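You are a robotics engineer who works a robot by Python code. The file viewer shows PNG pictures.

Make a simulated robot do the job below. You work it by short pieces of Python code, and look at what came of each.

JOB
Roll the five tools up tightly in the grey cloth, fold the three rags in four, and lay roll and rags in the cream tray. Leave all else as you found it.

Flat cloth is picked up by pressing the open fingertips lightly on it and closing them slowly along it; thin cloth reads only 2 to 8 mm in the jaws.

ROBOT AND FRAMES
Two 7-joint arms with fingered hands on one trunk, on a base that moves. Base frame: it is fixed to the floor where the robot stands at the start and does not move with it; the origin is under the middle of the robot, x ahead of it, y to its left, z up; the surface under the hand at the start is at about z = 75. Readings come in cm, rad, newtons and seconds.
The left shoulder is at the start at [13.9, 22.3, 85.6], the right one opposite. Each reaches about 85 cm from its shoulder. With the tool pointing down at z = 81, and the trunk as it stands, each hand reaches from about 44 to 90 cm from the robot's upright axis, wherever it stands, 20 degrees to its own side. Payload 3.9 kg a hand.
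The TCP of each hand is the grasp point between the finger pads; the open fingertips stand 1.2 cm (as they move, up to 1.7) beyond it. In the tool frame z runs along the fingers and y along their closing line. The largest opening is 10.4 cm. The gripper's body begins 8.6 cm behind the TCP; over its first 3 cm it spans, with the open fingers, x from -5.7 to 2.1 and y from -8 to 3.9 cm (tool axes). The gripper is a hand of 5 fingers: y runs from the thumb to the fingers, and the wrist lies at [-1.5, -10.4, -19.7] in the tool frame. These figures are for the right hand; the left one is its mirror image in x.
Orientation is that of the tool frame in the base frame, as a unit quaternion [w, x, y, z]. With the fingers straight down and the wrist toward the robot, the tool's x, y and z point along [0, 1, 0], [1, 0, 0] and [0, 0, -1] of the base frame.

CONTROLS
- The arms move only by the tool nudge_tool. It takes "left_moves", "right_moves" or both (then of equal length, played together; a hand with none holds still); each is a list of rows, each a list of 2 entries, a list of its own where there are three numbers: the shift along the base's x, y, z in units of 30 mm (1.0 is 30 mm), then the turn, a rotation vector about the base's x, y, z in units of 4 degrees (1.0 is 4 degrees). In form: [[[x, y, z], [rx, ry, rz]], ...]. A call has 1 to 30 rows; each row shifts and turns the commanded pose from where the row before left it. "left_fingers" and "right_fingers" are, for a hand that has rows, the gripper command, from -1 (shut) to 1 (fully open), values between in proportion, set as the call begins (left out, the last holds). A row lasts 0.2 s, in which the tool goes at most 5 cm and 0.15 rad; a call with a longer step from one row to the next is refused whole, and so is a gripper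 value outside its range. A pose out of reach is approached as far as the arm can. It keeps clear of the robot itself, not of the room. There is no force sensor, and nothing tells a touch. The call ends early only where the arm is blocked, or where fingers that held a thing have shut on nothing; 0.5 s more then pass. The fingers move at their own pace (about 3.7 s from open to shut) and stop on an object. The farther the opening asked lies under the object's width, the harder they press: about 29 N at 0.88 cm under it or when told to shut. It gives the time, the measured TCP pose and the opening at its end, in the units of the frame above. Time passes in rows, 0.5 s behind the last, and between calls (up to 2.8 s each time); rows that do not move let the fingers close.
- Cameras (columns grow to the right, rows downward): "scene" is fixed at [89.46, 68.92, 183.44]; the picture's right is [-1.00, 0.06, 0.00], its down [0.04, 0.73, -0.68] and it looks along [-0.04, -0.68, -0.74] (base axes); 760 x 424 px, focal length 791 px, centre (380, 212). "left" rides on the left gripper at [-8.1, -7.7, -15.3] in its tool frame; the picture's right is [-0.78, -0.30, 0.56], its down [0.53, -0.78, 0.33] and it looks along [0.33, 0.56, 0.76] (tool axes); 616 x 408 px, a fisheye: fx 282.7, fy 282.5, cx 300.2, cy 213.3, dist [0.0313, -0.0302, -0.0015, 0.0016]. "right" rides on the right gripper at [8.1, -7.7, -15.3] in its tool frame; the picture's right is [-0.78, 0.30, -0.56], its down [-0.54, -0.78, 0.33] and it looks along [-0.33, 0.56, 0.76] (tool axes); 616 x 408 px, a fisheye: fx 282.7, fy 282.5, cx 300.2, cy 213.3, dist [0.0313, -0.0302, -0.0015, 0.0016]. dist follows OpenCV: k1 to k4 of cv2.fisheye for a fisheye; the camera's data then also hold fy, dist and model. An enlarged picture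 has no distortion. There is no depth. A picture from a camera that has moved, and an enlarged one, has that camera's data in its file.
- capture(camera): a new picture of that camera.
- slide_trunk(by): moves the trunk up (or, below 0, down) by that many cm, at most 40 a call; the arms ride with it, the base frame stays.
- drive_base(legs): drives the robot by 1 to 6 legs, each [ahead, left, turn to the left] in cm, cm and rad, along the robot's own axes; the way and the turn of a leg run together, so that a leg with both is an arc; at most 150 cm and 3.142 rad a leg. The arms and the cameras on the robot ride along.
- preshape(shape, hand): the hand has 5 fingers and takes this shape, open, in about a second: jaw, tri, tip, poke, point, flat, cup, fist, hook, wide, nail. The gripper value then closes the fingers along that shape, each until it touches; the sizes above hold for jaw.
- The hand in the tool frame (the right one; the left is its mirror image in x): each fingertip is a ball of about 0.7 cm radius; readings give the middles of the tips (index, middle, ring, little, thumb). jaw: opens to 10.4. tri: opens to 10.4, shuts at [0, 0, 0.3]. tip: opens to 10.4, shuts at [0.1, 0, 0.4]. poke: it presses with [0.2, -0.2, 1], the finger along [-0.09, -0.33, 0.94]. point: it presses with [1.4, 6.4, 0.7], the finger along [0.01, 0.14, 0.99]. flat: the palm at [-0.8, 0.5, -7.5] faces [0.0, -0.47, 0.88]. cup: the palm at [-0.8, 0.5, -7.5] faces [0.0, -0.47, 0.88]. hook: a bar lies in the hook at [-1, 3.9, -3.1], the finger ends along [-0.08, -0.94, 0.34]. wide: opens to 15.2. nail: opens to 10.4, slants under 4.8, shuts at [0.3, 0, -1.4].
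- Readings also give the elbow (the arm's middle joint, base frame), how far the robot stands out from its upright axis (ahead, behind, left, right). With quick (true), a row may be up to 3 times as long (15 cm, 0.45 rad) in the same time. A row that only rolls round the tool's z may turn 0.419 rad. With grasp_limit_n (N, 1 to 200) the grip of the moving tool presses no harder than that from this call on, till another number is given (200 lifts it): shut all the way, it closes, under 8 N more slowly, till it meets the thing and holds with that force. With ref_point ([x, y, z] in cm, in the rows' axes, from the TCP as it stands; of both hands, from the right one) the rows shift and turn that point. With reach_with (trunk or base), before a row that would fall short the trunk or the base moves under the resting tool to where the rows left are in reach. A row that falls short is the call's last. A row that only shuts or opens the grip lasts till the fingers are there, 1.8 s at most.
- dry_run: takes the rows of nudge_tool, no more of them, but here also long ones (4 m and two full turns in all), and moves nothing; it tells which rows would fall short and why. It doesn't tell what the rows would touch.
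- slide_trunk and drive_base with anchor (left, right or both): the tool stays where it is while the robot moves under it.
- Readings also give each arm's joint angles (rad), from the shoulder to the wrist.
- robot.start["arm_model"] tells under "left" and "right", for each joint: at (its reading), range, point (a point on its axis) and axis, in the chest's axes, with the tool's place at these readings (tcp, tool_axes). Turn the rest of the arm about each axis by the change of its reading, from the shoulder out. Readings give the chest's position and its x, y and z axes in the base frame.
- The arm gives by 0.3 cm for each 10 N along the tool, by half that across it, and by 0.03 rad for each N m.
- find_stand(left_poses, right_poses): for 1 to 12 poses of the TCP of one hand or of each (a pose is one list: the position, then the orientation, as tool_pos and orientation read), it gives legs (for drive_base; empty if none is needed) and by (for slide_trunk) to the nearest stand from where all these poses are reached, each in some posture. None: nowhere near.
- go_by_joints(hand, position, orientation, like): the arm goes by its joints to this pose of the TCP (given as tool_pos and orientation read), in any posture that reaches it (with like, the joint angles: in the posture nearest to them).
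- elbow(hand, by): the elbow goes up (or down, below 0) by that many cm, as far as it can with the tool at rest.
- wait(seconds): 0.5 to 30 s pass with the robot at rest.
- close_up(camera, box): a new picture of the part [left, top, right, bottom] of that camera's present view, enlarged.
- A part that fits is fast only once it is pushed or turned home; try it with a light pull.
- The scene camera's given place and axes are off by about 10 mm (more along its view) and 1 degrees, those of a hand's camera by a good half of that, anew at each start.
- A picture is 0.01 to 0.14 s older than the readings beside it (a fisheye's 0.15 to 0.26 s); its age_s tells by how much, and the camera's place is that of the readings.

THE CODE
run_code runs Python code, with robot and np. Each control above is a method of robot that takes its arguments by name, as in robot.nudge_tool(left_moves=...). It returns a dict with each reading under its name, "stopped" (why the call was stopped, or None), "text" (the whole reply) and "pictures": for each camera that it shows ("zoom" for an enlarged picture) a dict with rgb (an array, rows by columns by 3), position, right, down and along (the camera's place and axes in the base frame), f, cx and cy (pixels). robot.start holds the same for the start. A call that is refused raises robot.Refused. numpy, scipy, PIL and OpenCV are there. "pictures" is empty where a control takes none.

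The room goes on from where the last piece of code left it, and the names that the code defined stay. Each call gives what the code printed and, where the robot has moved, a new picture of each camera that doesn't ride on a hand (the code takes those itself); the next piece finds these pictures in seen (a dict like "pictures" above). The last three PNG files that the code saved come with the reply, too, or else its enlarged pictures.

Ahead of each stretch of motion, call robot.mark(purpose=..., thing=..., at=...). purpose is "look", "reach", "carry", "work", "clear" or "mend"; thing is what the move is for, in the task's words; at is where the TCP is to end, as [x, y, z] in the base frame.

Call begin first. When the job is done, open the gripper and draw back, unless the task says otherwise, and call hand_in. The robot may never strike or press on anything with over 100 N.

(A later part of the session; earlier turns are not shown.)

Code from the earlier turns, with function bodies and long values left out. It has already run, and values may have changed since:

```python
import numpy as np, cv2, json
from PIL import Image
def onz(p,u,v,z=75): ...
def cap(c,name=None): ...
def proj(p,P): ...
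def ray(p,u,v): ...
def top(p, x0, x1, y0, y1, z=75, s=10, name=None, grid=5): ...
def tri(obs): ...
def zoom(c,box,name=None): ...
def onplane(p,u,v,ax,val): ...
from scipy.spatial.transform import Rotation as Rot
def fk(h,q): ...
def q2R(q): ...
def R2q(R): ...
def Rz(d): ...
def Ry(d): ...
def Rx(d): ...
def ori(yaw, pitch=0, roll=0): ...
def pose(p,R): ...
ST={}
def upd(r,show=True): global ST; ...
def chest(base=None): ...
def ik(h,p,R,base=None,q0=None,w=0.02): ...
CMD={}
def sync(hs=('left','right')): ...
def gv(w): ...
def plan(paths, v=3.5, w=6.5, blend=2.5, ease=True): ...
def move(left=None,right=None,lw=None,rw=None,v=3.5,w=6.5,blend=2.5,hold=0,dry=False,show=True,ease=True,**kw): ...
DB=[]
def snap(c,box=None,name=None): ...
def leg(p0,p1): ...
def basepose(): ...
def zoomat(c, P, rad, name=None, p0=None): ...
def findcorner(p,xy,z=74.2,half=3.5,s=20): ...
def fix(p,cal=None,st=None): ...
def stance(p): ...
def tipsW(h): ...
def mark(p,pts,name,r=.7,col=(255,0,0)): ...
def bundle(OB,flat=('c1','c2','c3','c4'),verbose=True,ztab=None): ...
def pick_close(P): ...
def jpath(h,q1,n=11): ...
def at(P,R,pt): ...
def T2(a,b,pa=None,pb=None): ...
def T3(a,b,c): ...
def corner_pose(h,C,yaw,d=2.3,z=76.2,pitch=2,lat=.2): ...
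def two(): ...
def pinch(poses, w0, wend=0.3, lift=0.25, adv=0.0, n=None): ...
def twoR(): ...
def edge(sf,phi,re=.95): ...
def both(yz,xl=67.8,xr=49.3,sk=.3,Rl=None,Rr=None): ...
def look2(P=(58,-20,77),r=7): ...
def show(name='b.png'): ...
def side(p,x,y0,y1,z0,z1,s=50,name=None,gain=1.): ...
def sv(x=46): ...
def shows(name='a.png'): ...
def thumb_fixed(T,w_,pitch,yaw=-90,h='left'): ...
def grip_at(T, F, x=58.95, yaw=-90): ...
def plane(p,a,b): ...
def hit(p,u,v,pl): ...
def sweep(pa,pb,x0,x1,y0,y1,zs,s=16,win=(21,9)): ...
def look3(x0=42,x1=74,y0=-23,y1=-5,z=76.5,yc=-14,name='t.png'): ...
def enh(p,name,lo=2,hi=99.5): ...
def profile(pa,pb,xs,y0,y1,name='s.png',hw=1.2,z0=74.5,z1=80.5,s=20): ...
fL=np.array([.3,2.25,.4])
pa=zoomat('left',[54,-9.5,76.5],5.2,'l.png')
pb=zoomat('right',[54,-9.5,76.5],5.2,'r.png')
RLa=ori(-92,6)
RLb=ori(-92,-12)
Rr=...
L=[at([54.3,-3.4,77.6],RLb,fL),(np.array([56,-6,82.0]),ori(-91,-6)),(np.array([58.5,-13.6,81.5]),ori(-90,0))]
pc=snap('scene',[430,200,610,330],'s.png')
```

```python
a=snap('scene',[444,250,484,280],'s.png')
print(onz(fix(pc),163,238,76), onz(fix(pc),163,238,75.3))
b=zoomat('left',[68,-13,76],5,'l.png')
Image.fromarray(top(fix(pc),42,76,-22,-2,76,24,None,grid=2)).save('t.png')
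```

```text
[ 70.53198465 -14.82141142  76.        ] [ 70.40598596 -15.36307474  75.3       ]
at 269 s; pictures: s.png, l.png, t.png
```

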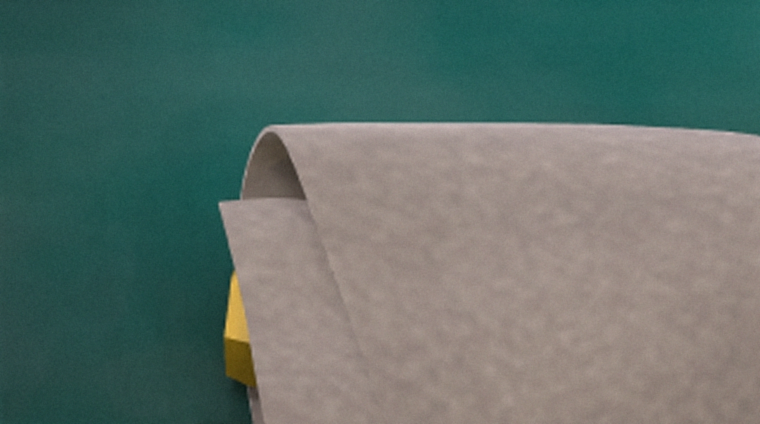

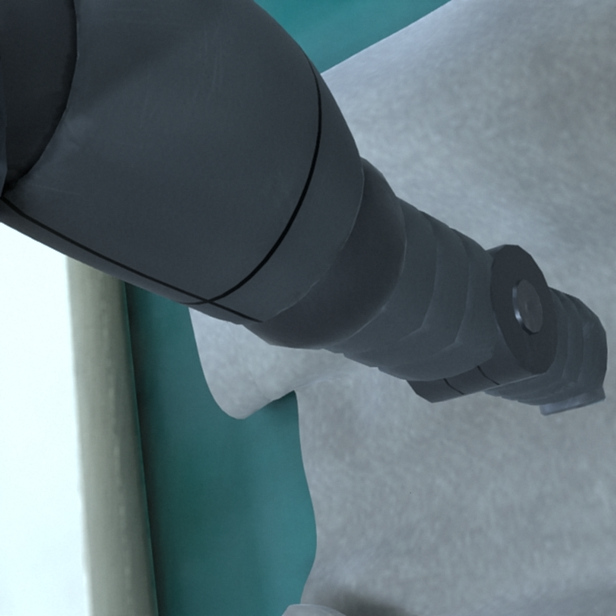

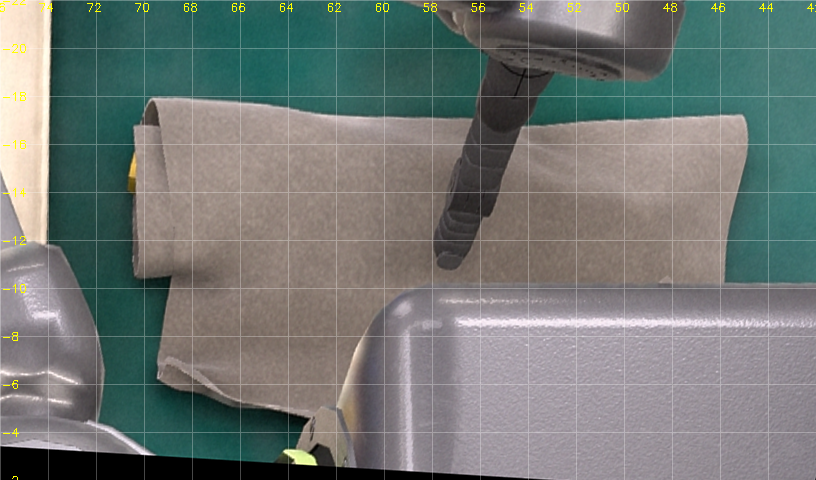

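```python
print(len(DB))
ids=[i for i,p in enumerate(DB) if p['cam']=='scene' and p['f']>1500]
print(ids)
ims=[]
for i in ids:
    im=top(fix(DB[i]),43,73,-24,-6,76,10,None,0).copy(); cv2.putText(im,str(i),(2,14),0,.5,(255,255,0),1); ims.append(im)
while len(ims)%5: ims.append(ims[0]*0)
Image.fromarray(np.vstack([np.hstack(ims[i:i+5]) for i in range(0,len(ims),5)])).save('t.png')
```

```text
282
[1, 27, 39, 44, 51, 54, 56, 58, 69, 74, 79, 82, 128, 131, 135, 138, 153, 159, 162, 168, 172, 180, 184, 187, 191, 194, 197, 200, 205, 209, 212, 215, 218, 221, 224, 229, 234, 236, 237, 240, 245, 250, 253, 256, 261, 264, 279, 280]
at 269 s; pictures: t.png
```

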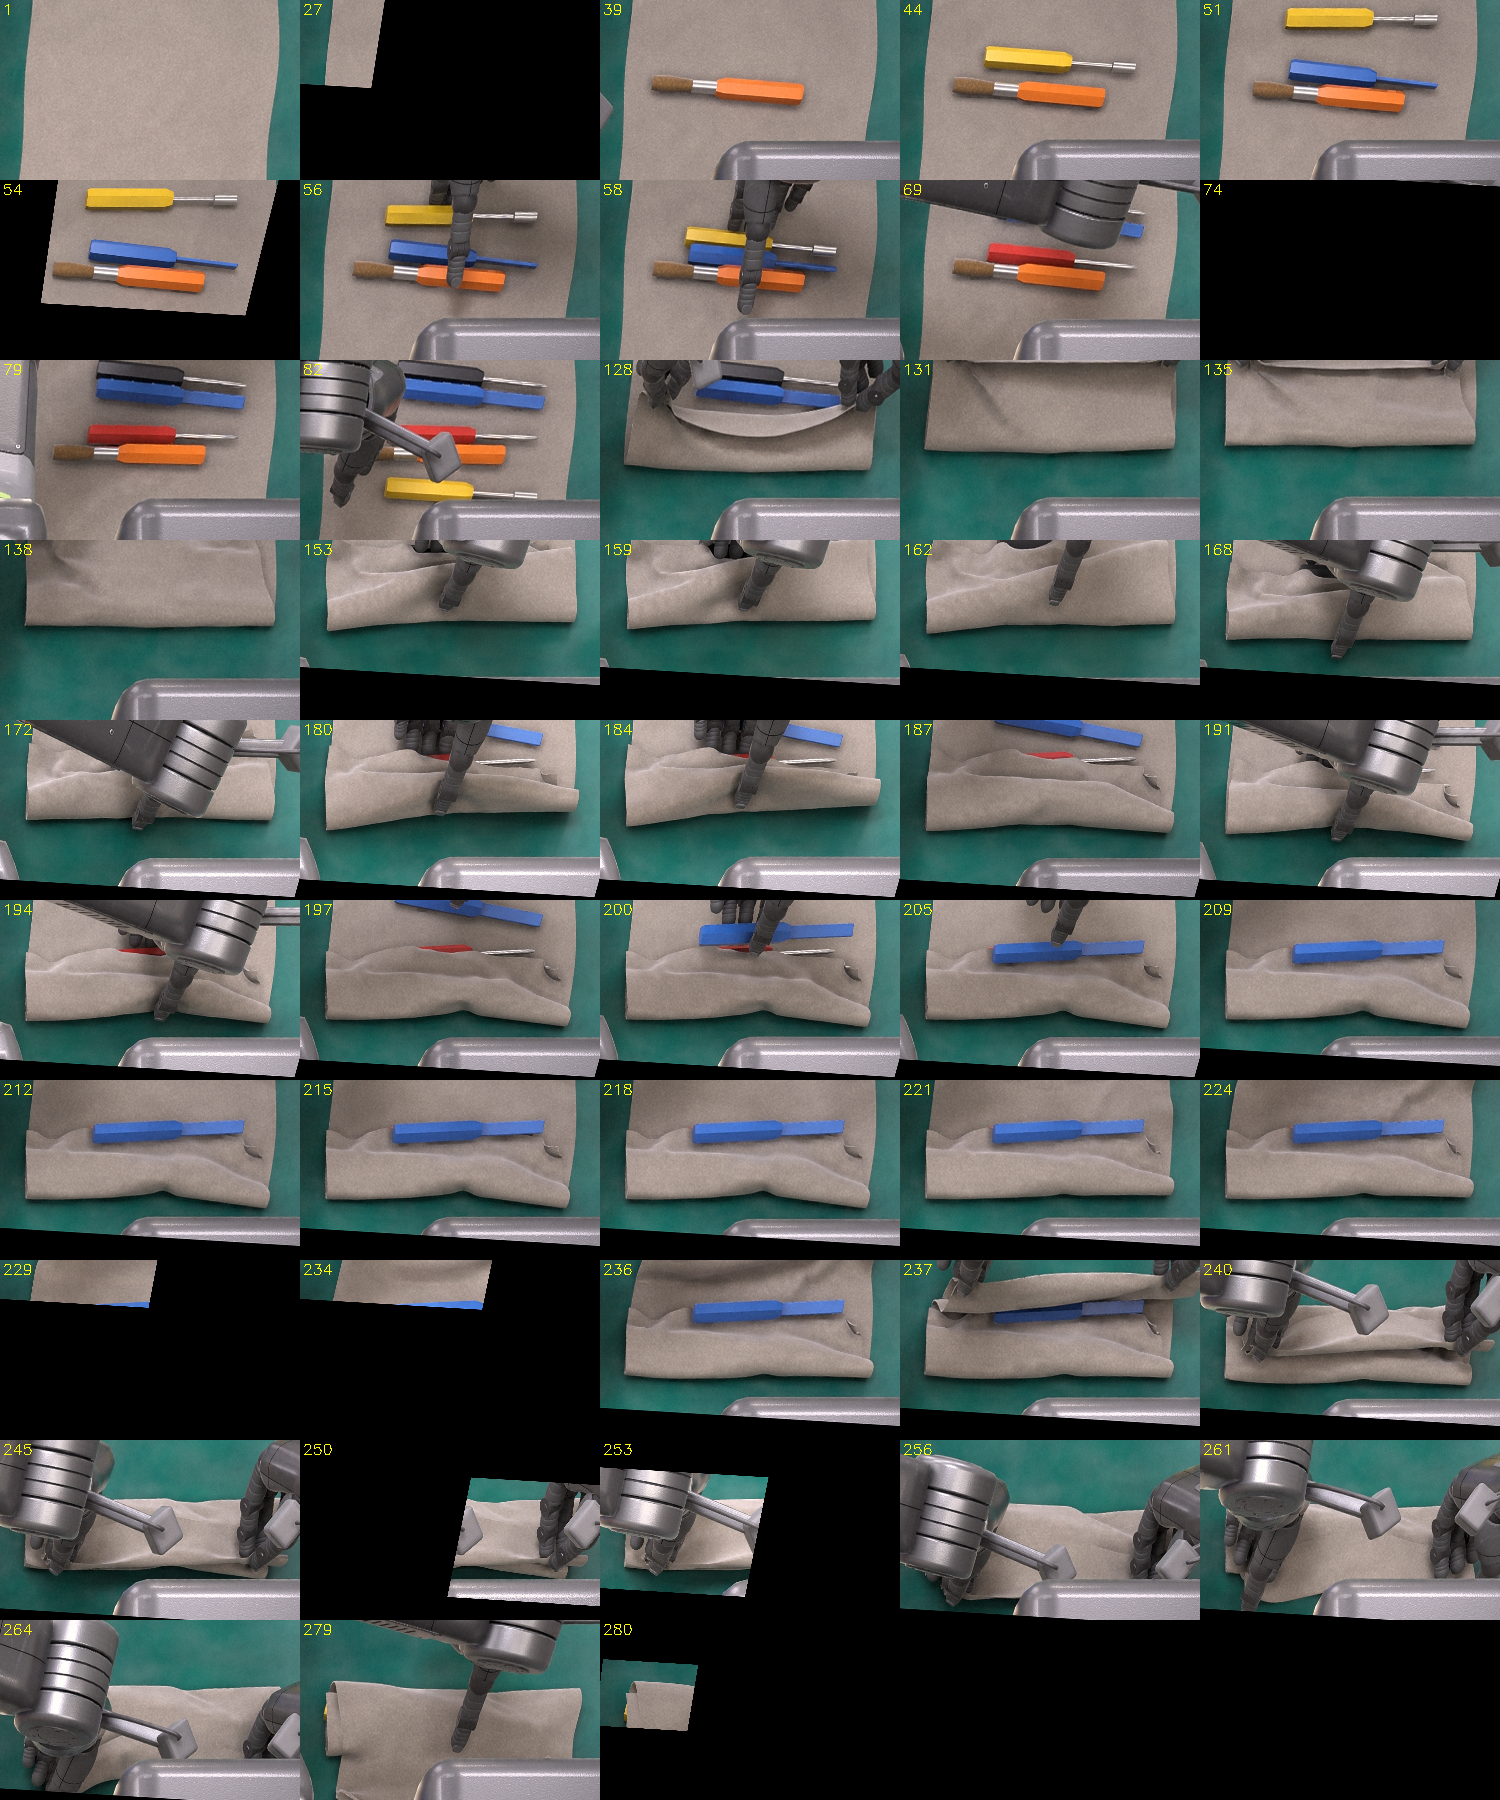

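```python
X=58.0
P0,w0=grip_at((-8.9,76.2),(-18.4,76.15),X); print(P0[0],w0)
robot.mark(purpose='reach',thing='roll',at=P0[0].tolist())
move(left=[(P0[0]+[0,0,2],P0[1]),P0],lw=w0,v=[1.4,.8],blend=.8,grasp_limit_n=12)
print(tipsW('left').round(2))
P1,w1=grip_at((-9.5,76.15),(-17.0,76.25),X)
robot.mark(purpose='work',thing='roll',at=P1[0].tolist())
move(left=[P1],lw=w1,v=.2,w=1,hold=2)
print(w1,tipsW('left').round(2))
pr=zoomat('right',[57,-13,77],7,'r.png'); pl=zoomat('left',[55,-13,76],7,'l.png')
pc=snap('scene',[430,200,610,330],'s.png')
```

```text
[ 58.         -13.64573354  76.524974  ] 8.080131578036168
t 270.0 left [57.97, -13.59, 76.37] err [-0.03  0.06 -0.15] [-0.1 -0.3  0.1] w 8.15 q [ 1.4  0.3 -1.9  1.9  0.6 -1.4  1.8] el [88.5, -3.1, 105.0]
[[ 57.37 -18.41  76.09]
 [ 59.08 -18.35  76.07]
 [ 60.75 -18.37  76.44]
 [ 62.28 -18.48  77.97]
 [ 57.89  -8.84  76.05]]
t 271.7 left [57.98, -13.27, 76.44] err [-0.02 -0.03 -0.11] [ 0.  -0.3  0. ] w 4.96 q [ 1.4  0.3 -1.9  1.9  0.6 -1.4  1.8] el [88.4, -3.0, 104.9]
6.080666637039671 [[ 57.36 -16.48  76.09]
 [ 59.12 -16.42  76.24]
 [ 60.79 -16.22  76.55]
 [ 62.29 -16.02  77.69]
 [ 57.88  -9.92  76.1 ]]
at 272 s; pictures: scene, r.png, l.png, s.png
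```

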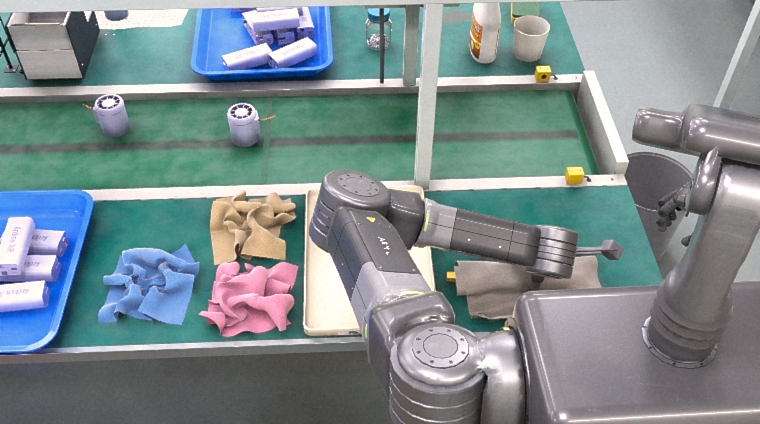

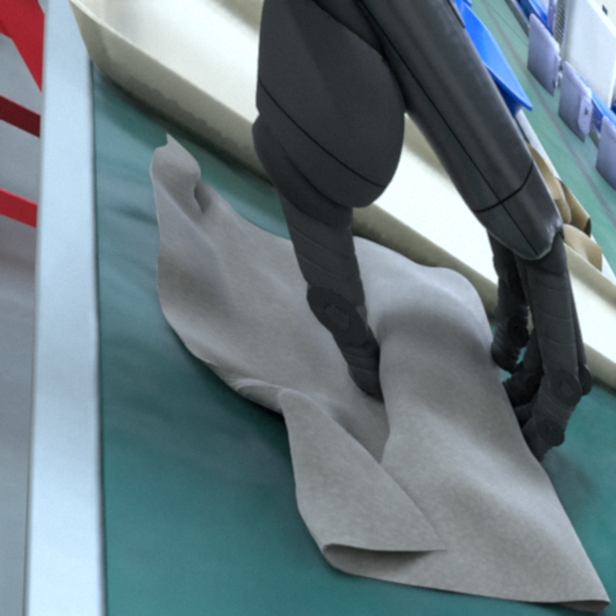

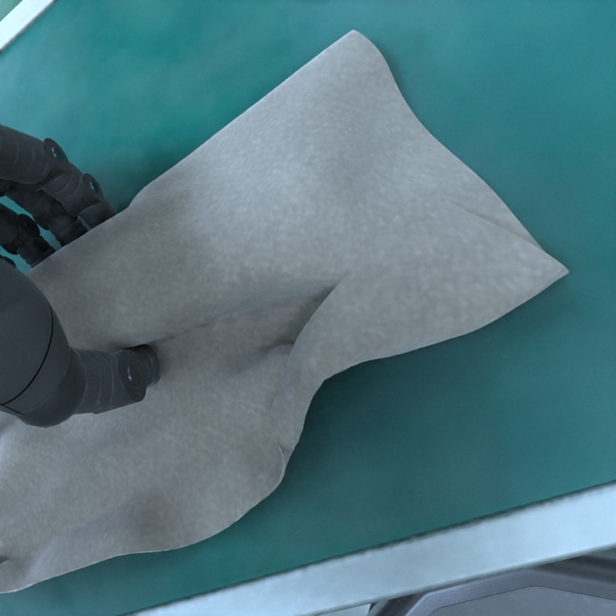

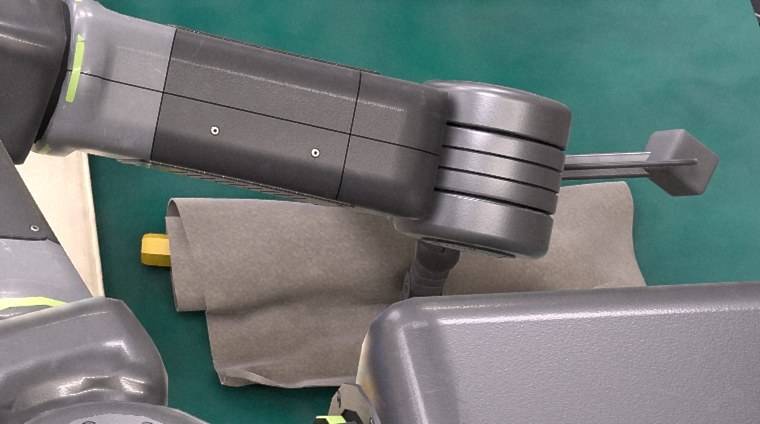

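```python
P2,w2=grip_at((-9.95,76.15),(-15.6,76.45),X); print(w2)
robot.mark(purpose='work',thing='roll',at=P2[0].tolist())
move(left=[P2],lw=w2,v=.2,w=1,hold=2,grasp_limit_n=10)
print(tipsW('left').round(2))
pr=zoomat('right',[57,-13,77],5,'r.png'); pl=zoomat('left',[55,-13,76],6,'l.png')
pc=snap('scene',[430,200,610,330],'s.png')
```

```text
4.237958995963121
t 273.7 left [58.02, -12.75, 76.52] err [ 0.02  0.   -0.13] [-0.1 -0.3 -0.1] w 3.34 q [ 1.4  0.3 -1.9  1.9  0.5 -1.5  1.9] el [88.4, -3.0, 104.6]
[[ 57.4  -15.18  76.23]
 [ 59.17 -15.1   76.28]
 [ 60.68 -14.77  76.52]
 [ 62.25 -14.72  77.91]
 [ 58.03 -10.21  76.07]]
at 274 s; pictures: scene, r.png, l.png, s.png
```

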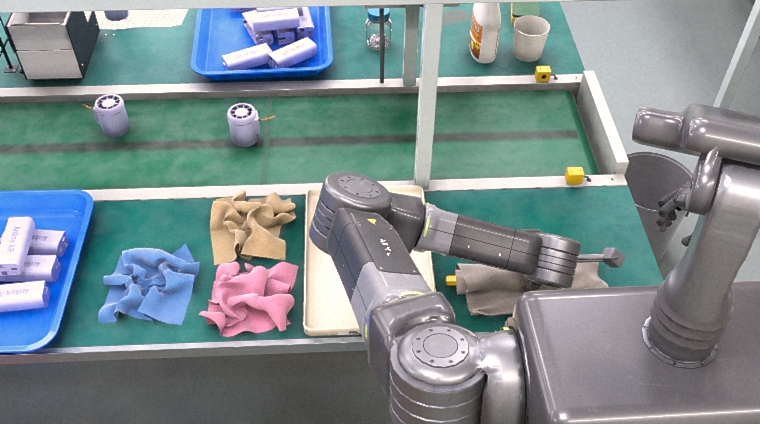

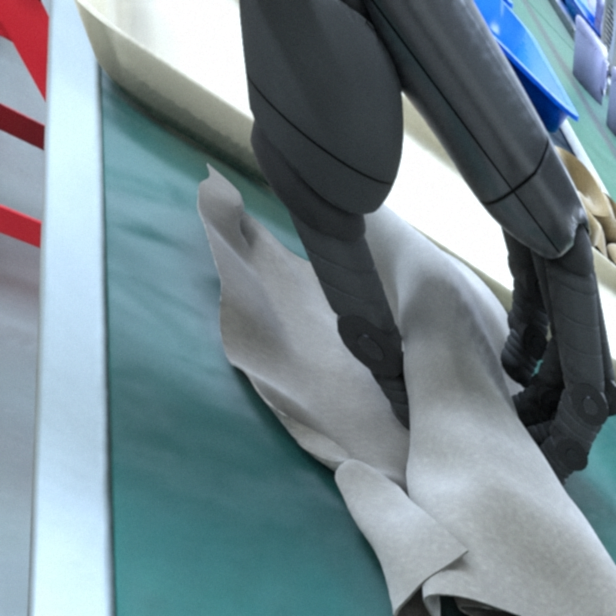

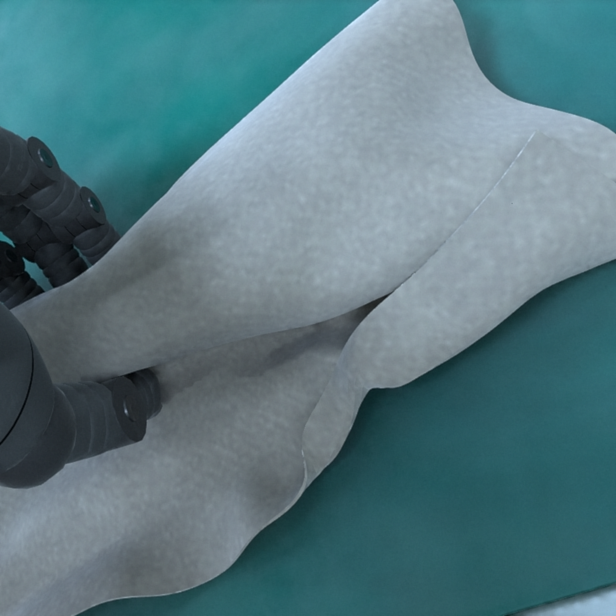

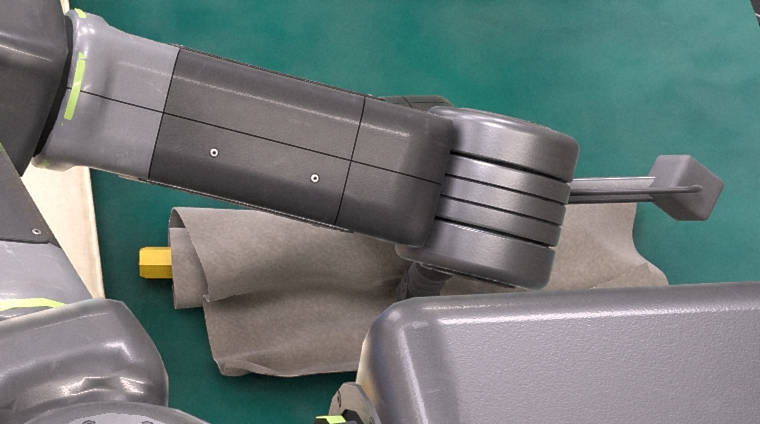

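```python
pr=zoomat('right',[47,-12.5,76.5],4.5,'r.png'); pl=zoomat('left',[47,-12.5,76],6,'l.png')
pr2=zoomat('right',[55,-12.5,77],9,'s.png')
```

```text
at 274 s; pictures: r.png, l.png, s.png
```

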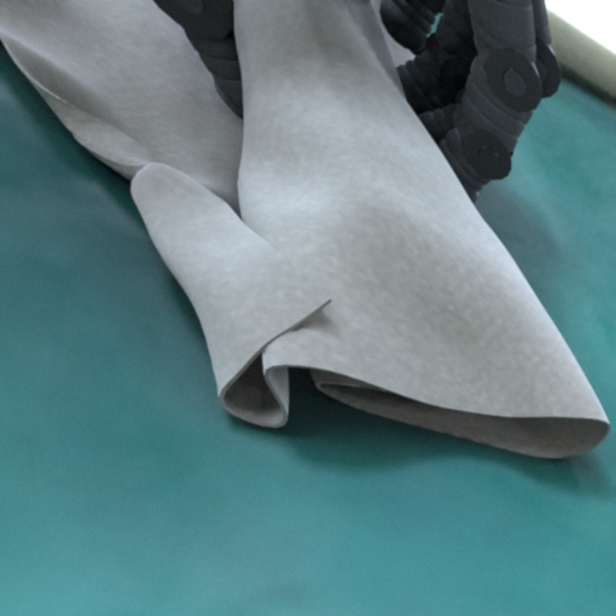

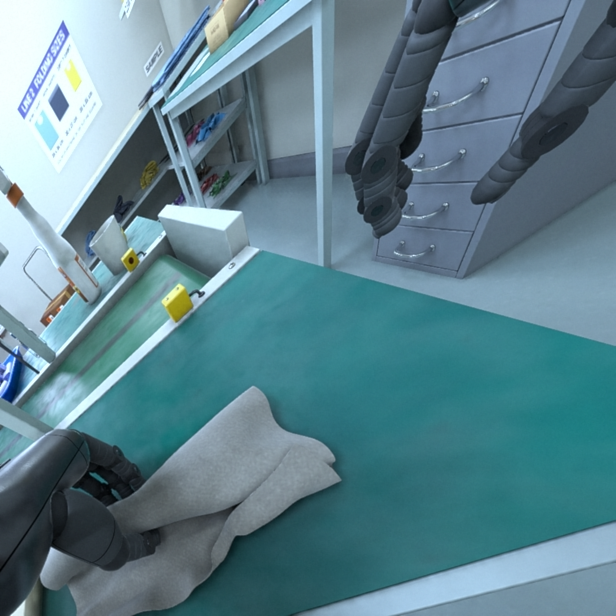

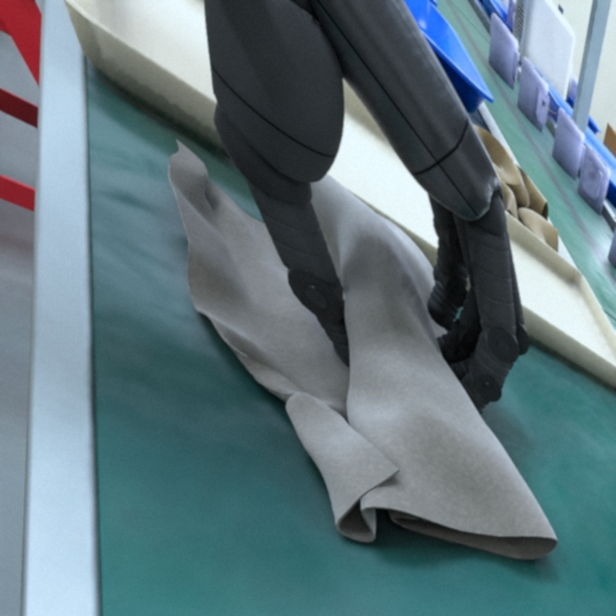

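```python
P3,w3=grip_at((-10.0,76.2),(-17.9,76.5),X); print(w3)
robot.mark(purpose='work',thing='roll',at=P3[0].tolist())
move(left=[P3],lw=w3,v=.22,w=1,hold=1)
print(tipsW('left').round(2))
pr=zoomat('right',[55,-12.5,77],7,'r.png'); pl=zoomat('left',[55,-13,76],6,'l.png')
pc=snap('scene',[430,200,610,330],'s.png')
```

```text
6.485694150420946
t 275.4 left [57.98, -13.89, 76.52] err [-0.02  0.04 -0.18] [-0.3 -0.  -0. ] w 6.45 q [ 1.4  0.3 -1.9  1.9  0.5 -1.4  1.8] el [88.6, -3.0, 104.7]
[[ 57.41 -17.8   76.34]
 [ 59.01 -17.88  76.35]
 [ 60.68 -17.8   76.62]
 [ 62.17 -17.98  77.95]
 [ 58.01  -9.91  76.04]]
at 275 s; pictures: scene, r.png, l.png, s.png
```

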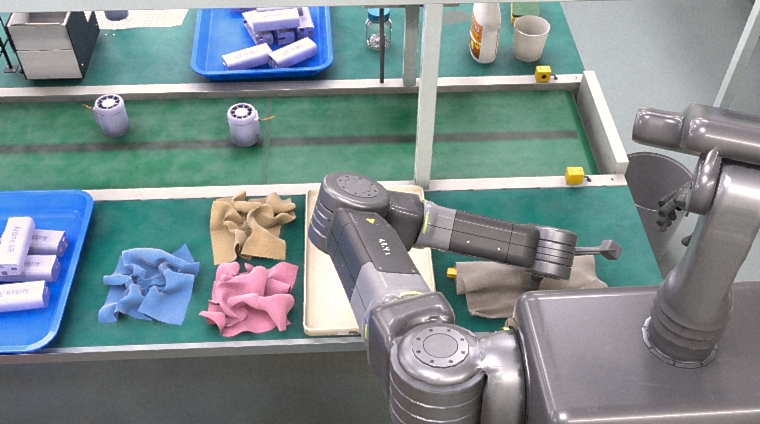

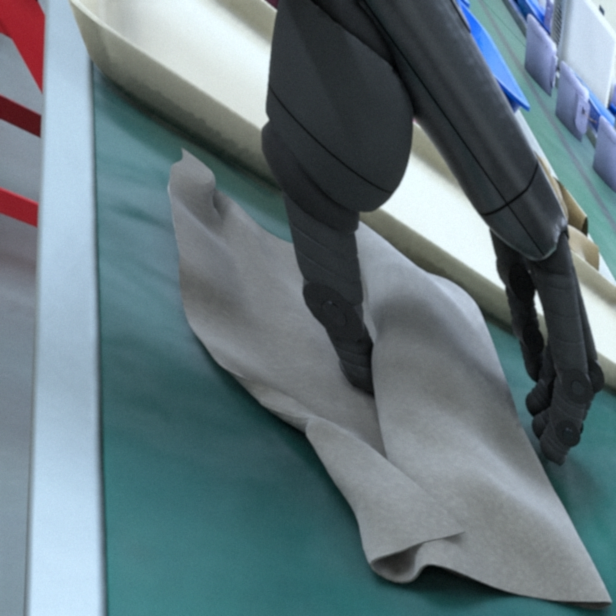

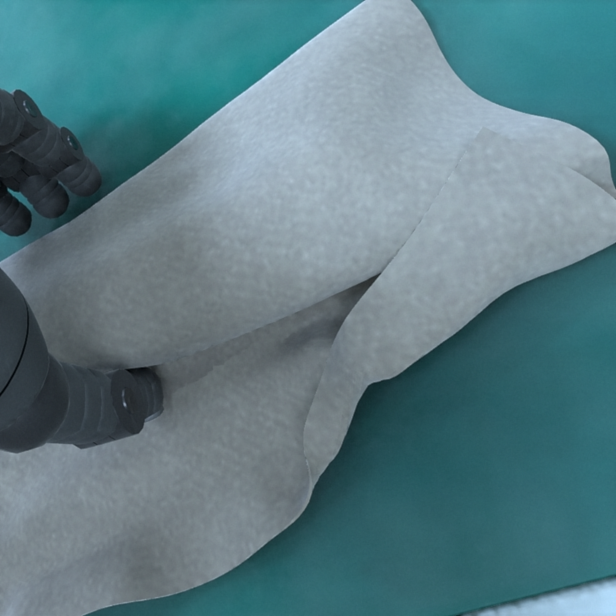

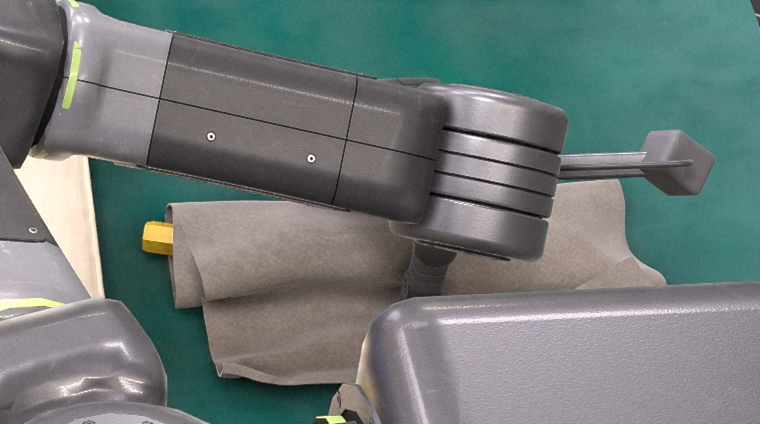

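```python
P4,w4=grip_at((-10.1,76.25),(-15.0,76.4),X); print(w4)
robot.mark(purpose='reach',thing='roll',at=P4[0].tolist())
move(left=[P4],lw=2.6,v=.2,w=1,hold=4,grasp_limit_n=8)
print(tipsW('left').round(2))
Rl=Ry(-3)@P4[1]
robot.mark(purpose='carry',thing='roll',at=(P4[0]+[0,0,2.8]).tolist())
move(left=[(P4[0]+[0,0,2.8],Rl)],v=.6,hold=1)
print(tipsW('left').round(2))
pr=zoomat('right',[55,-12.5,78],8,'r.png'); pl=zoomat('left',[55,-12,77],6,'l.png')
pc=snap('scene',[430,200,610,330],'s.png')
```

```text
3.482295380737477
t 277.9 left [57.99, -12.65, 76.71] err [-0.01 -0.12  0.04] [-0.7 -0.1  0.1] w 4.62 q [ 1.4  0.3 -1.9  1.9  0.5 -1.4  1.9] el [88.5, -3.0, 104.9]
[[ 57.4  -15.73  76.51]
 [ 59.14 -15.58  76.54]
 [ 60.83 -15.11  76.88]
 [ 62.19 -15.06  78.06]
 [ 57.95  -9.44  76.21]]
t 279.8 left [57.93, -12.52, 79.32] err [-0.07  0.01 -0.15] [ 0.  -0.1 -0. ] w 2.64 q [ 1.5  0.3 -1.9  1.9  0.6 -1.5  1.8] el [87.8, -3.5, 106.4]
[[ 57.32 -14.52  79.  ]
 [ 59.05 -14.58  79.13]
 [ 60.73 -14.12  79.4 ]
 [ 62.12 -14.16  80.86]
 [ 57.95 -10.51  79.01]]
at 280 s; pictures: scene, r.png, l.png, s.png
```

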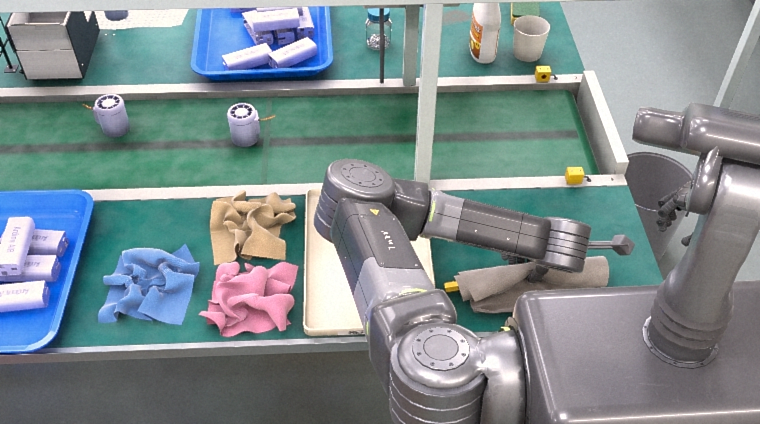

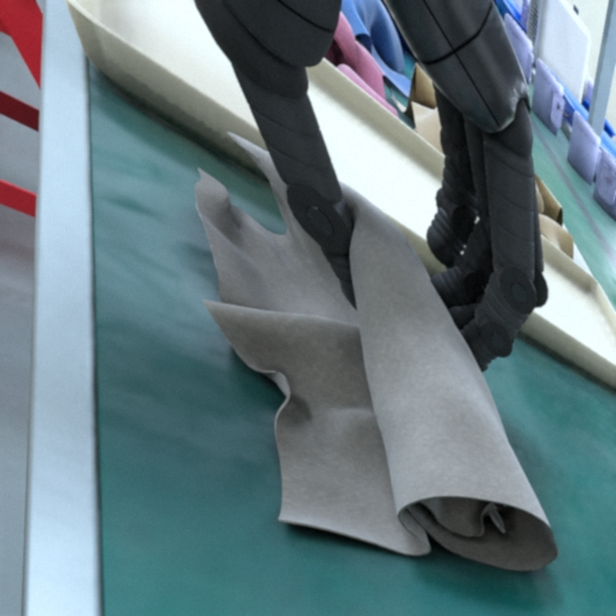

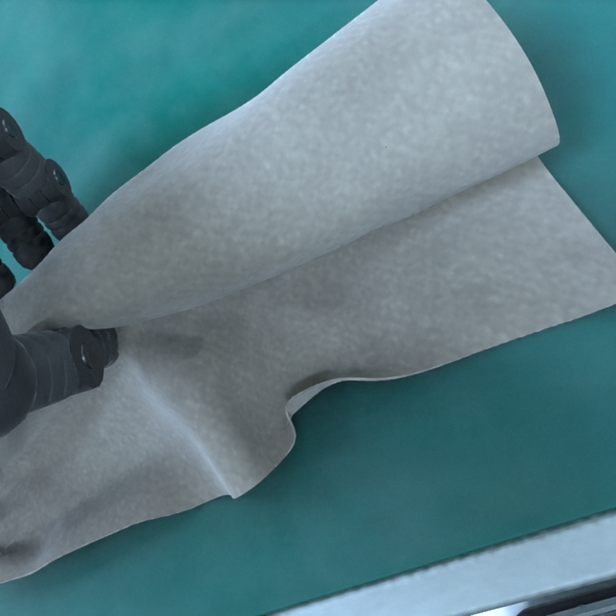

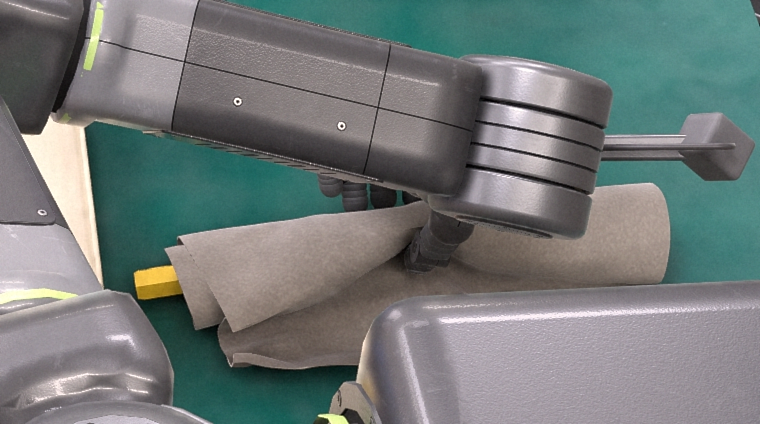

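```python
Rl=Ry(-10)@P4[1]
robot.mark(purpose='carry',thing='roll',at=(P4[0]+[.4,0,4.8]).tolist())
move(left=[(P4[0]+[0.4,0,4.8],Rl)],lw=1.7,v=.4,w=1.5,hold=1,grasp_limit_n=8)
print(tipsW('left').round(2))
pr=zoomat('right',[55,-12.5,78],8,'r.png'); pl=zoomat('left',[57,-12,77],7,'l.png')
pc=snap('scene',[430,200,610,330],'s.png')
```

```text
t 282.6 left [58.37, -12.54, 81.3] err [-0.03 -0.01 -0.17] [-0.2 -0.3 -0. ] w 1.52 q [ 1.5  0.2 -1.9  1.9  0.7 -1.6  1.8] el [85.7, -4.2, 108.3]
[[ 57.85 -13.9   80.96]
 [ 59.5  -13.99  81.22]
 [ 61.13 -13.77  81.75]
 [ 62.35 -13.93  83.3 ]
 [ 58.3  -11.14  81.01]]
at 283 s; pictures: scene, r.png, l.png, s.png
```

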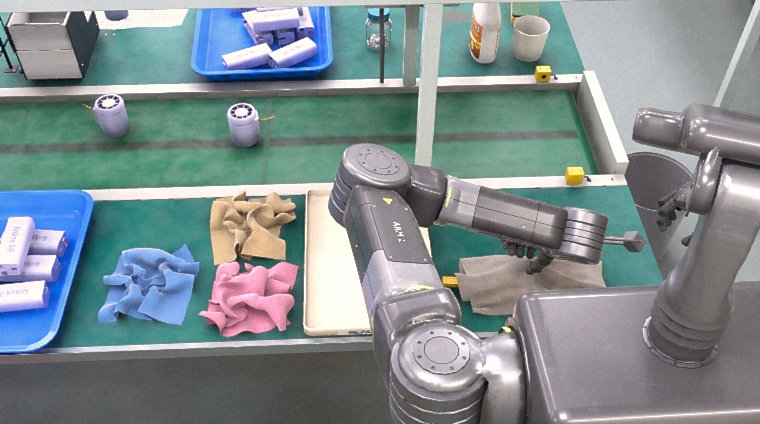

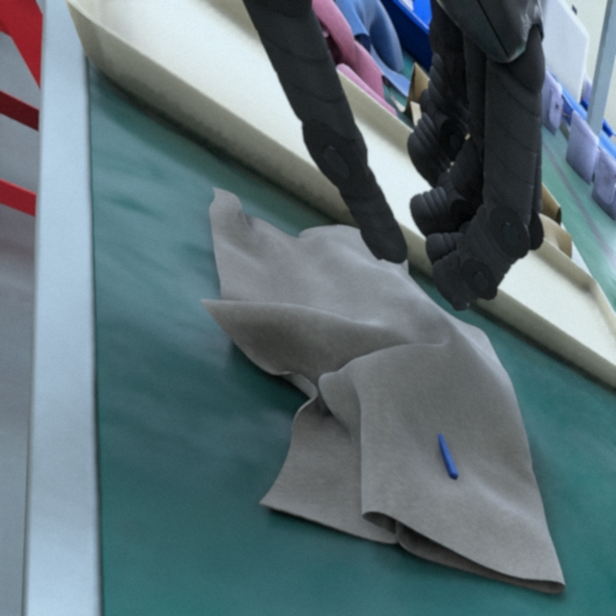

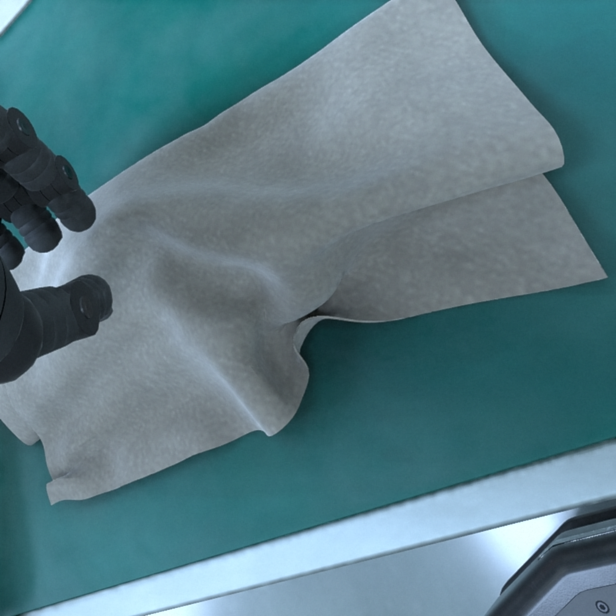

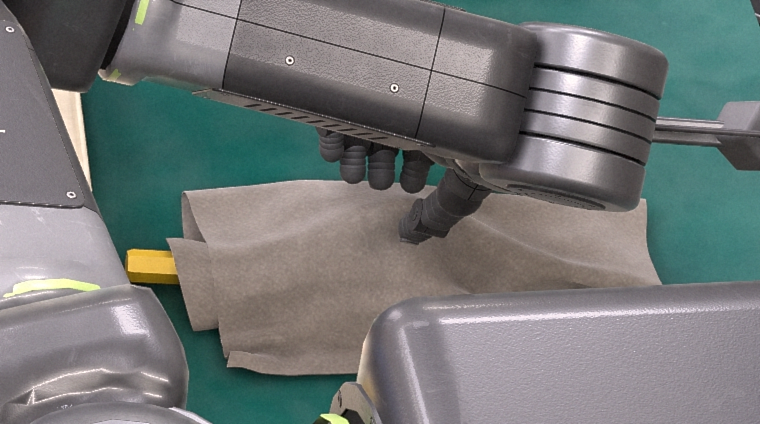

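```python
pl=snap('left',[200,60,616,408],'l.png')
a=top(fix(pc),42,76,-22,-2,76.3,24,None,grid=2); b=top(fix(pl),42,76,-22,-2,76.3,24,None,grid=2)
Image.fromarray(np.vstack([a,b])).save('t.png')
pr=zoomat('right',[48,-14,76.5],4,'r.png')
```

```text
at 283 s; pictures: l.png, t.png, r.png
```

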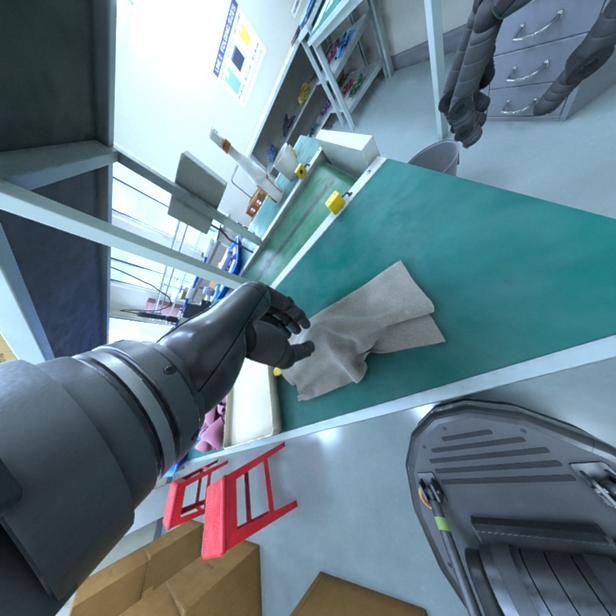

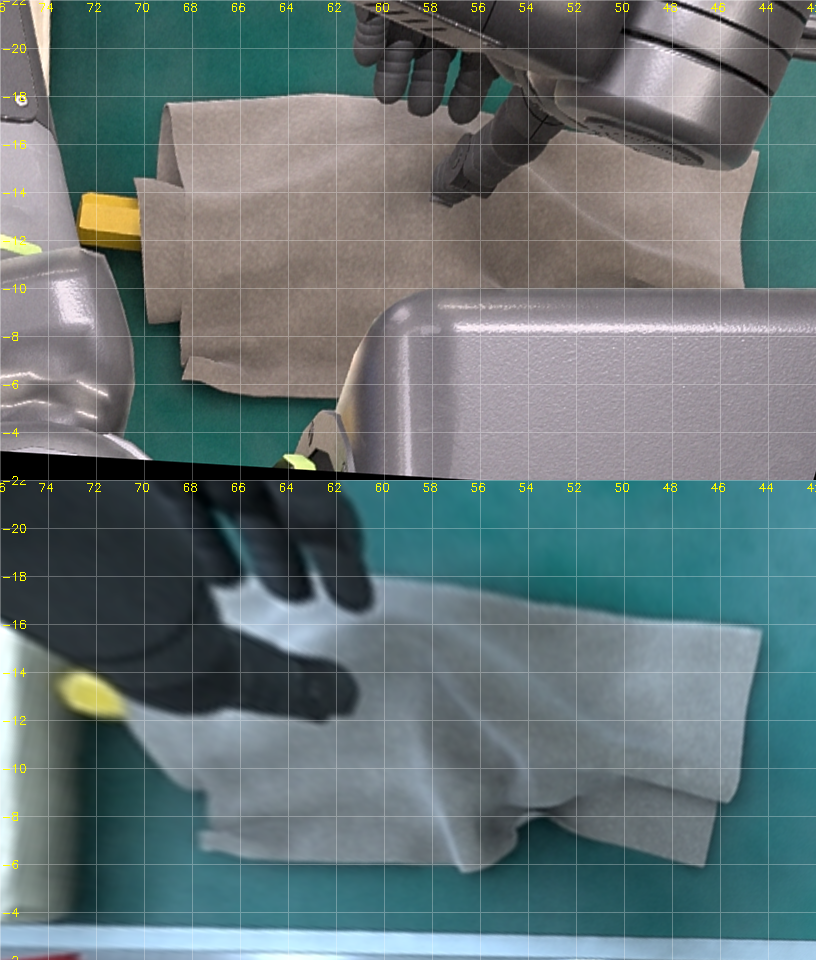

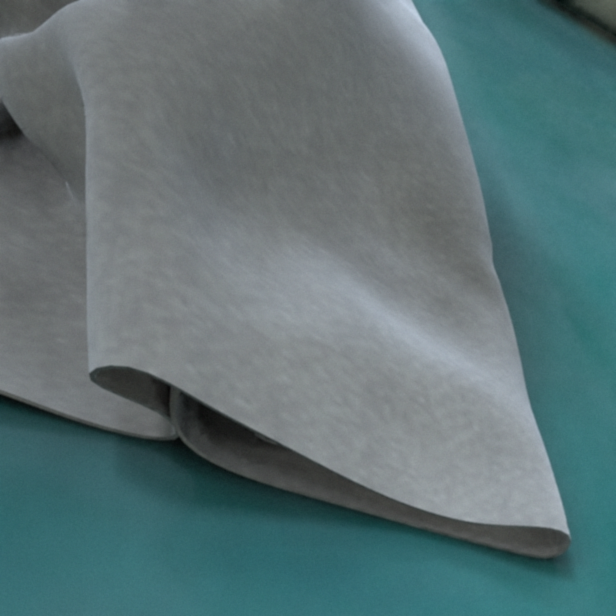

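```python
for yaw in(-90,-105):
  for T,F in[((-6.7,75.75),(-8.8,76.6)),((-3.0,75.75),(-9.8,76.6))]:
    P,w_=grip_at(T,F,59.5,yaw); print(yaw,w_,ik('left',*P))
```

```text
-90 0.8455021518418366 (array([ 0.534156  ,  0.36595011, -1.32355381,  2.11656051, -0.49134718,
       -1.61238779,  1.2909696 ]), np.float64(0.003164756818268955), np.float64(0.3947422134905618), array([90.37360016, 13.88229212, 84.34945553]))
-90 5.432919086053767 (array([ 0.40879335,  0.24610931, -1.03699538,  2.13942052, -0.27766123,
       -1.69232945,  1.00206322]), np.float64(0.004622027926719844), np.float64(0.3148005465829684), array([86.78665743, 16.70629048, 82.10964074]))
-105 0.8455021518418366 (array([ 0.60416398,  0.52827719, -1.35564364,  2.1820802 , -0.34844256,
       -1.34758031,  1.23653515]), np.float64(0.009837801974855974), np.float64(0.3311898047327535), array([95.28082078, 13.00034065, 87.11655572]))
-105 5.432919086053767 (array([ 6.28347629e-01,  4.52349311e-01, -1.21322202e+00,  2.18633167e+00,
       -4.92162848e-04, -1.51543964e+00,  1.06165207e+00]), np.float64(0.001536561697675931), np.float64(0.32693832715129023), array([93.08423113, 11.64924815, 86.7683555 ]))
at 283 s; pictures: none, as the robot has not moved
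```

```python
np.set_printoptions(precision=2,suppress=True)
for base in[(58,31,-90),(75,31,-90),(85,31,-90),(85,29,-110),(95,29,-120),(100,28,-135),(90,28,-125)]:
    o=[]
    for h,p,yaw in[('left',(81.5,-27,76.8),-185),('right',(81.5,-12,76.8),-145),('right',(81.5,-12,76.8),-160),('left',(66,-13,76.3),-110),('right',(51,-13,76.3),-70)]:
        q,e,m,el=ik(h,p,ori(yaw),base=base,q0=[1.5,.6,-2,1.6,.8,-.9,1.1]); o.append('%s%d e%.1f m%.2f'%(h[0],yaw,e,m))
    print(base,o)
```

```text
(58, 31, -90) ['l-185 e0.0 m0.55', 'r-145 e6.1 m0.00', 'r-160 e7.4 m0.00', 'l-110 e0.0 m0.49', 'r-70 e0.0 m0.50']
(75, 31, -90) ['l-185 e0.0 m0.65', 'r-145 e0.0 m0.21', 'r-160 e0.0 m0.16', 'l-110 e0.0 m0.57', 'r-70 e0.0 m0.47']
(85, 31, -90) ['l-185 e0.0 m0.39', 'r-145 e0.0 m0.27', 'r-160 e0.0 m0.20', 'l-110 e0.0 m0.27', 'r-70 e0.0 m0.59']
(85, 29, -110) ['l-185 e0.0 m1.04', 'r-145 e0.0 m0.19', 'r-160 e0.0 m0.12', 'l-110 e0.0 m0.51', 'r-70 e0.0 m0.80']
(95, 29, -120) ['l-185 e0.0 m1.07', 'r-145 e0.0 m0.29', 'r-160 e0.0 m0.23', 'l-110 e0.0 m0.52', 'r-70 e0.0 m1.07']
(100, 28, -135) ['l-185 e0.0 m0.96', 'r-145 e0.0 m0.23', 'r-160 e0.0 m0.13', 'l-110 e0.0 m0.47', 'r-70 e0.0 m0.62']
(90, 28, -125) ['l-185 e0.0 m0.94', 'r-145 e0.0 m0.13', 'r-160 e0.0 m0.04', 'l-110 e0.0 m0.44', 'r-70 e0.0 m0.96']
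at 283 s; pictures: none, as the robot has not moved
```

```python
pA=zoomat('left',[59,-10.5,76.5],5.2)
robot.mark(purpose='mend',thing='roll',at=[60,-7.3,79.6])
move(left=[(np.array([60,-7.3,79.6]),ori(-100,18))],lw=.9,v=1.3,w=4)
pB=zoomat('left',[59,-11.5,76.5],5.2,'l.png')
profile(pA,pB,[63,61,59,56],-17,-5,name='s.png',hw=.9)
pr=zoomat('right',[57,-11,76.5],7,'r.png')
```

```text
t 284.7 left [59.98, -7.23, 79.47] err [-0.02  0.07 -0.13] [-0.2 -0.3 -0.1] w 0.76 q [ 1.5  0.4 -2.1  2.3  0.1 -1.6  2. ] el [90.6, -2.5, 105.4]
at 285 s; pictures: scene, l.png, s.png, r.png
```

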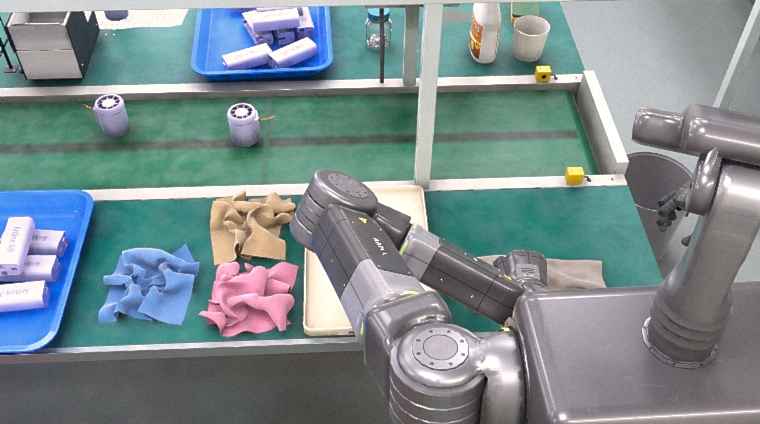

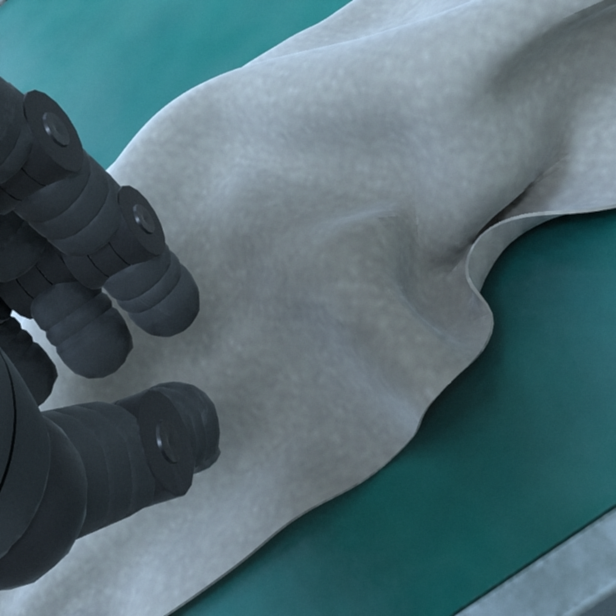

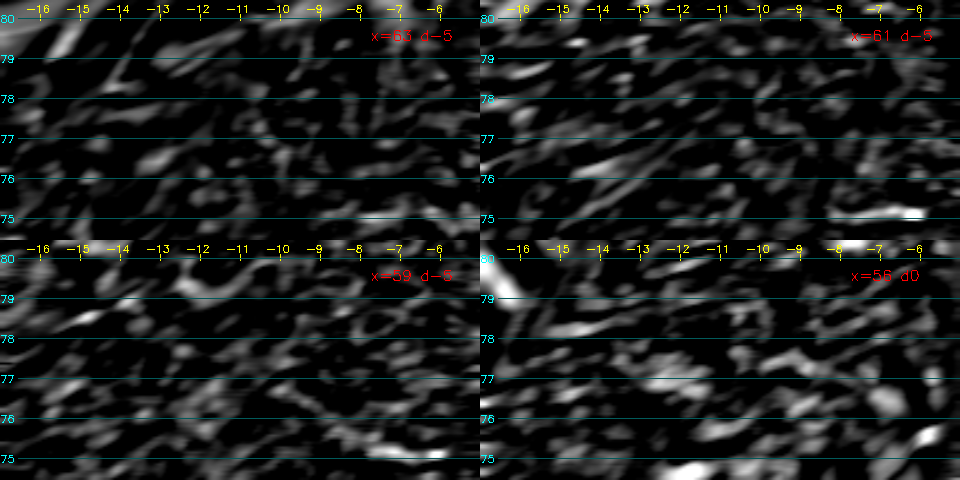

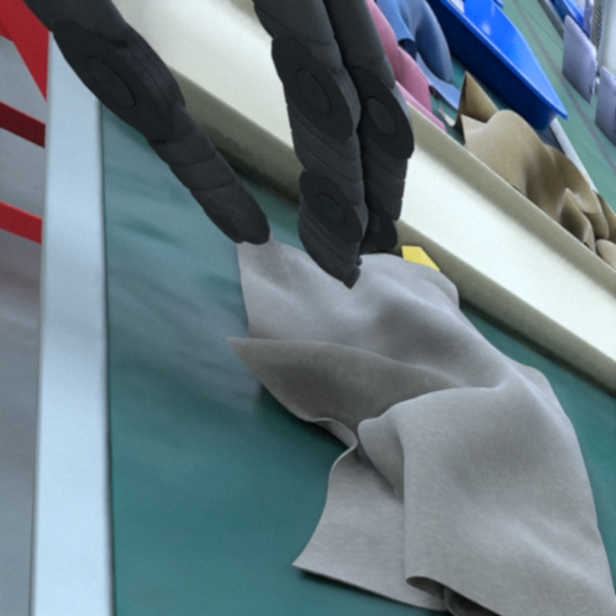

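```python
def ga(T,F,x,yaw):
    # thumb/finger ball centres given along the heading (y of the thumb and of the fingers for yaw near -90)
    return grip_at(T,F,x,yaw)
XT=59.8; YW=-97
Pa,wa=grip_at((-6.9,75.8),(-8.95,76.65),XT,YW)
robot.mark(purpose='work',thing='roll',at=Pa[0].tolist())
move(left=[Pa],v=.9,w=3,hold=1)
print(tipsW('left').round(2))
def sync_open(h,T0,F0,T1,F1,x,yaw):
    w0=grip_at(T0,F0,x,yaw)[1]; w1=grip_at(T1,F1,x,yaw)[1]; n=max(2,int(round(abs(w1-w0)/.56)))
    ps=[grip_at(np.array(T0)+(np.array(T1)-T0)*k/n,np.array(F0)+(np.array(F1)-F0)*k/n,x,yaw)[0] for k in range(1,n+1)]
    rows=[];P,R=CMD[h]
    for p,r in ps:
        rows.append([((p-P)/3).tolist(),(np.degrees(Rot.from_matrix(r@R.T).as_rotvec())/4).tolist()]); P,R=p,r
    r=upd(robot.nudge_tool(**{h+'_moves':rows,h+'_fingers':gv(w1)}),False); CMD[h]=(P,R); print(r['stopped'],w1,ST[h+'_grip_width'])
sync_open('left',(-6.9,75.8),(-8.95,76.65),(-4.6,75.8),(-9.5,76.65),XT,YW)
print(tipsW('left').round(2))
pl=zoomat('left',[57,-10.5,76.5],6.5,'l.png'); pr=zoomat('right',[57,-11,76.5],7,'r.png')
```

```text
t 286.4 left [59.75, -7.68, 76.59] err [-0.07  0.11  0.04] [-0.3 -0.3 -0.1] w 1.03 q [ 1.4  0.3 -2.2  2.2 -0.  -1.7  2.1] el [88.7, -2.2, 102.3]
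[[58.94 -8.71 76.68]
 [60.71 -9.   76.69]
 [62.33 -9.14 77.05]
 [63.88 -9.11 78.33]
 [59.86 -6.78 75.95]]
None 3.553178058344585 3.15
[[59.01 -8.83 76.45]
 [60.66 -9.24 76.48]
 [62.41 -9.18 76.65]
 [63.81 -9.37 78.  ]
 [59.87 -5.41 75.96]]
at 288 s; pictures: scene, l.png, r.png
```

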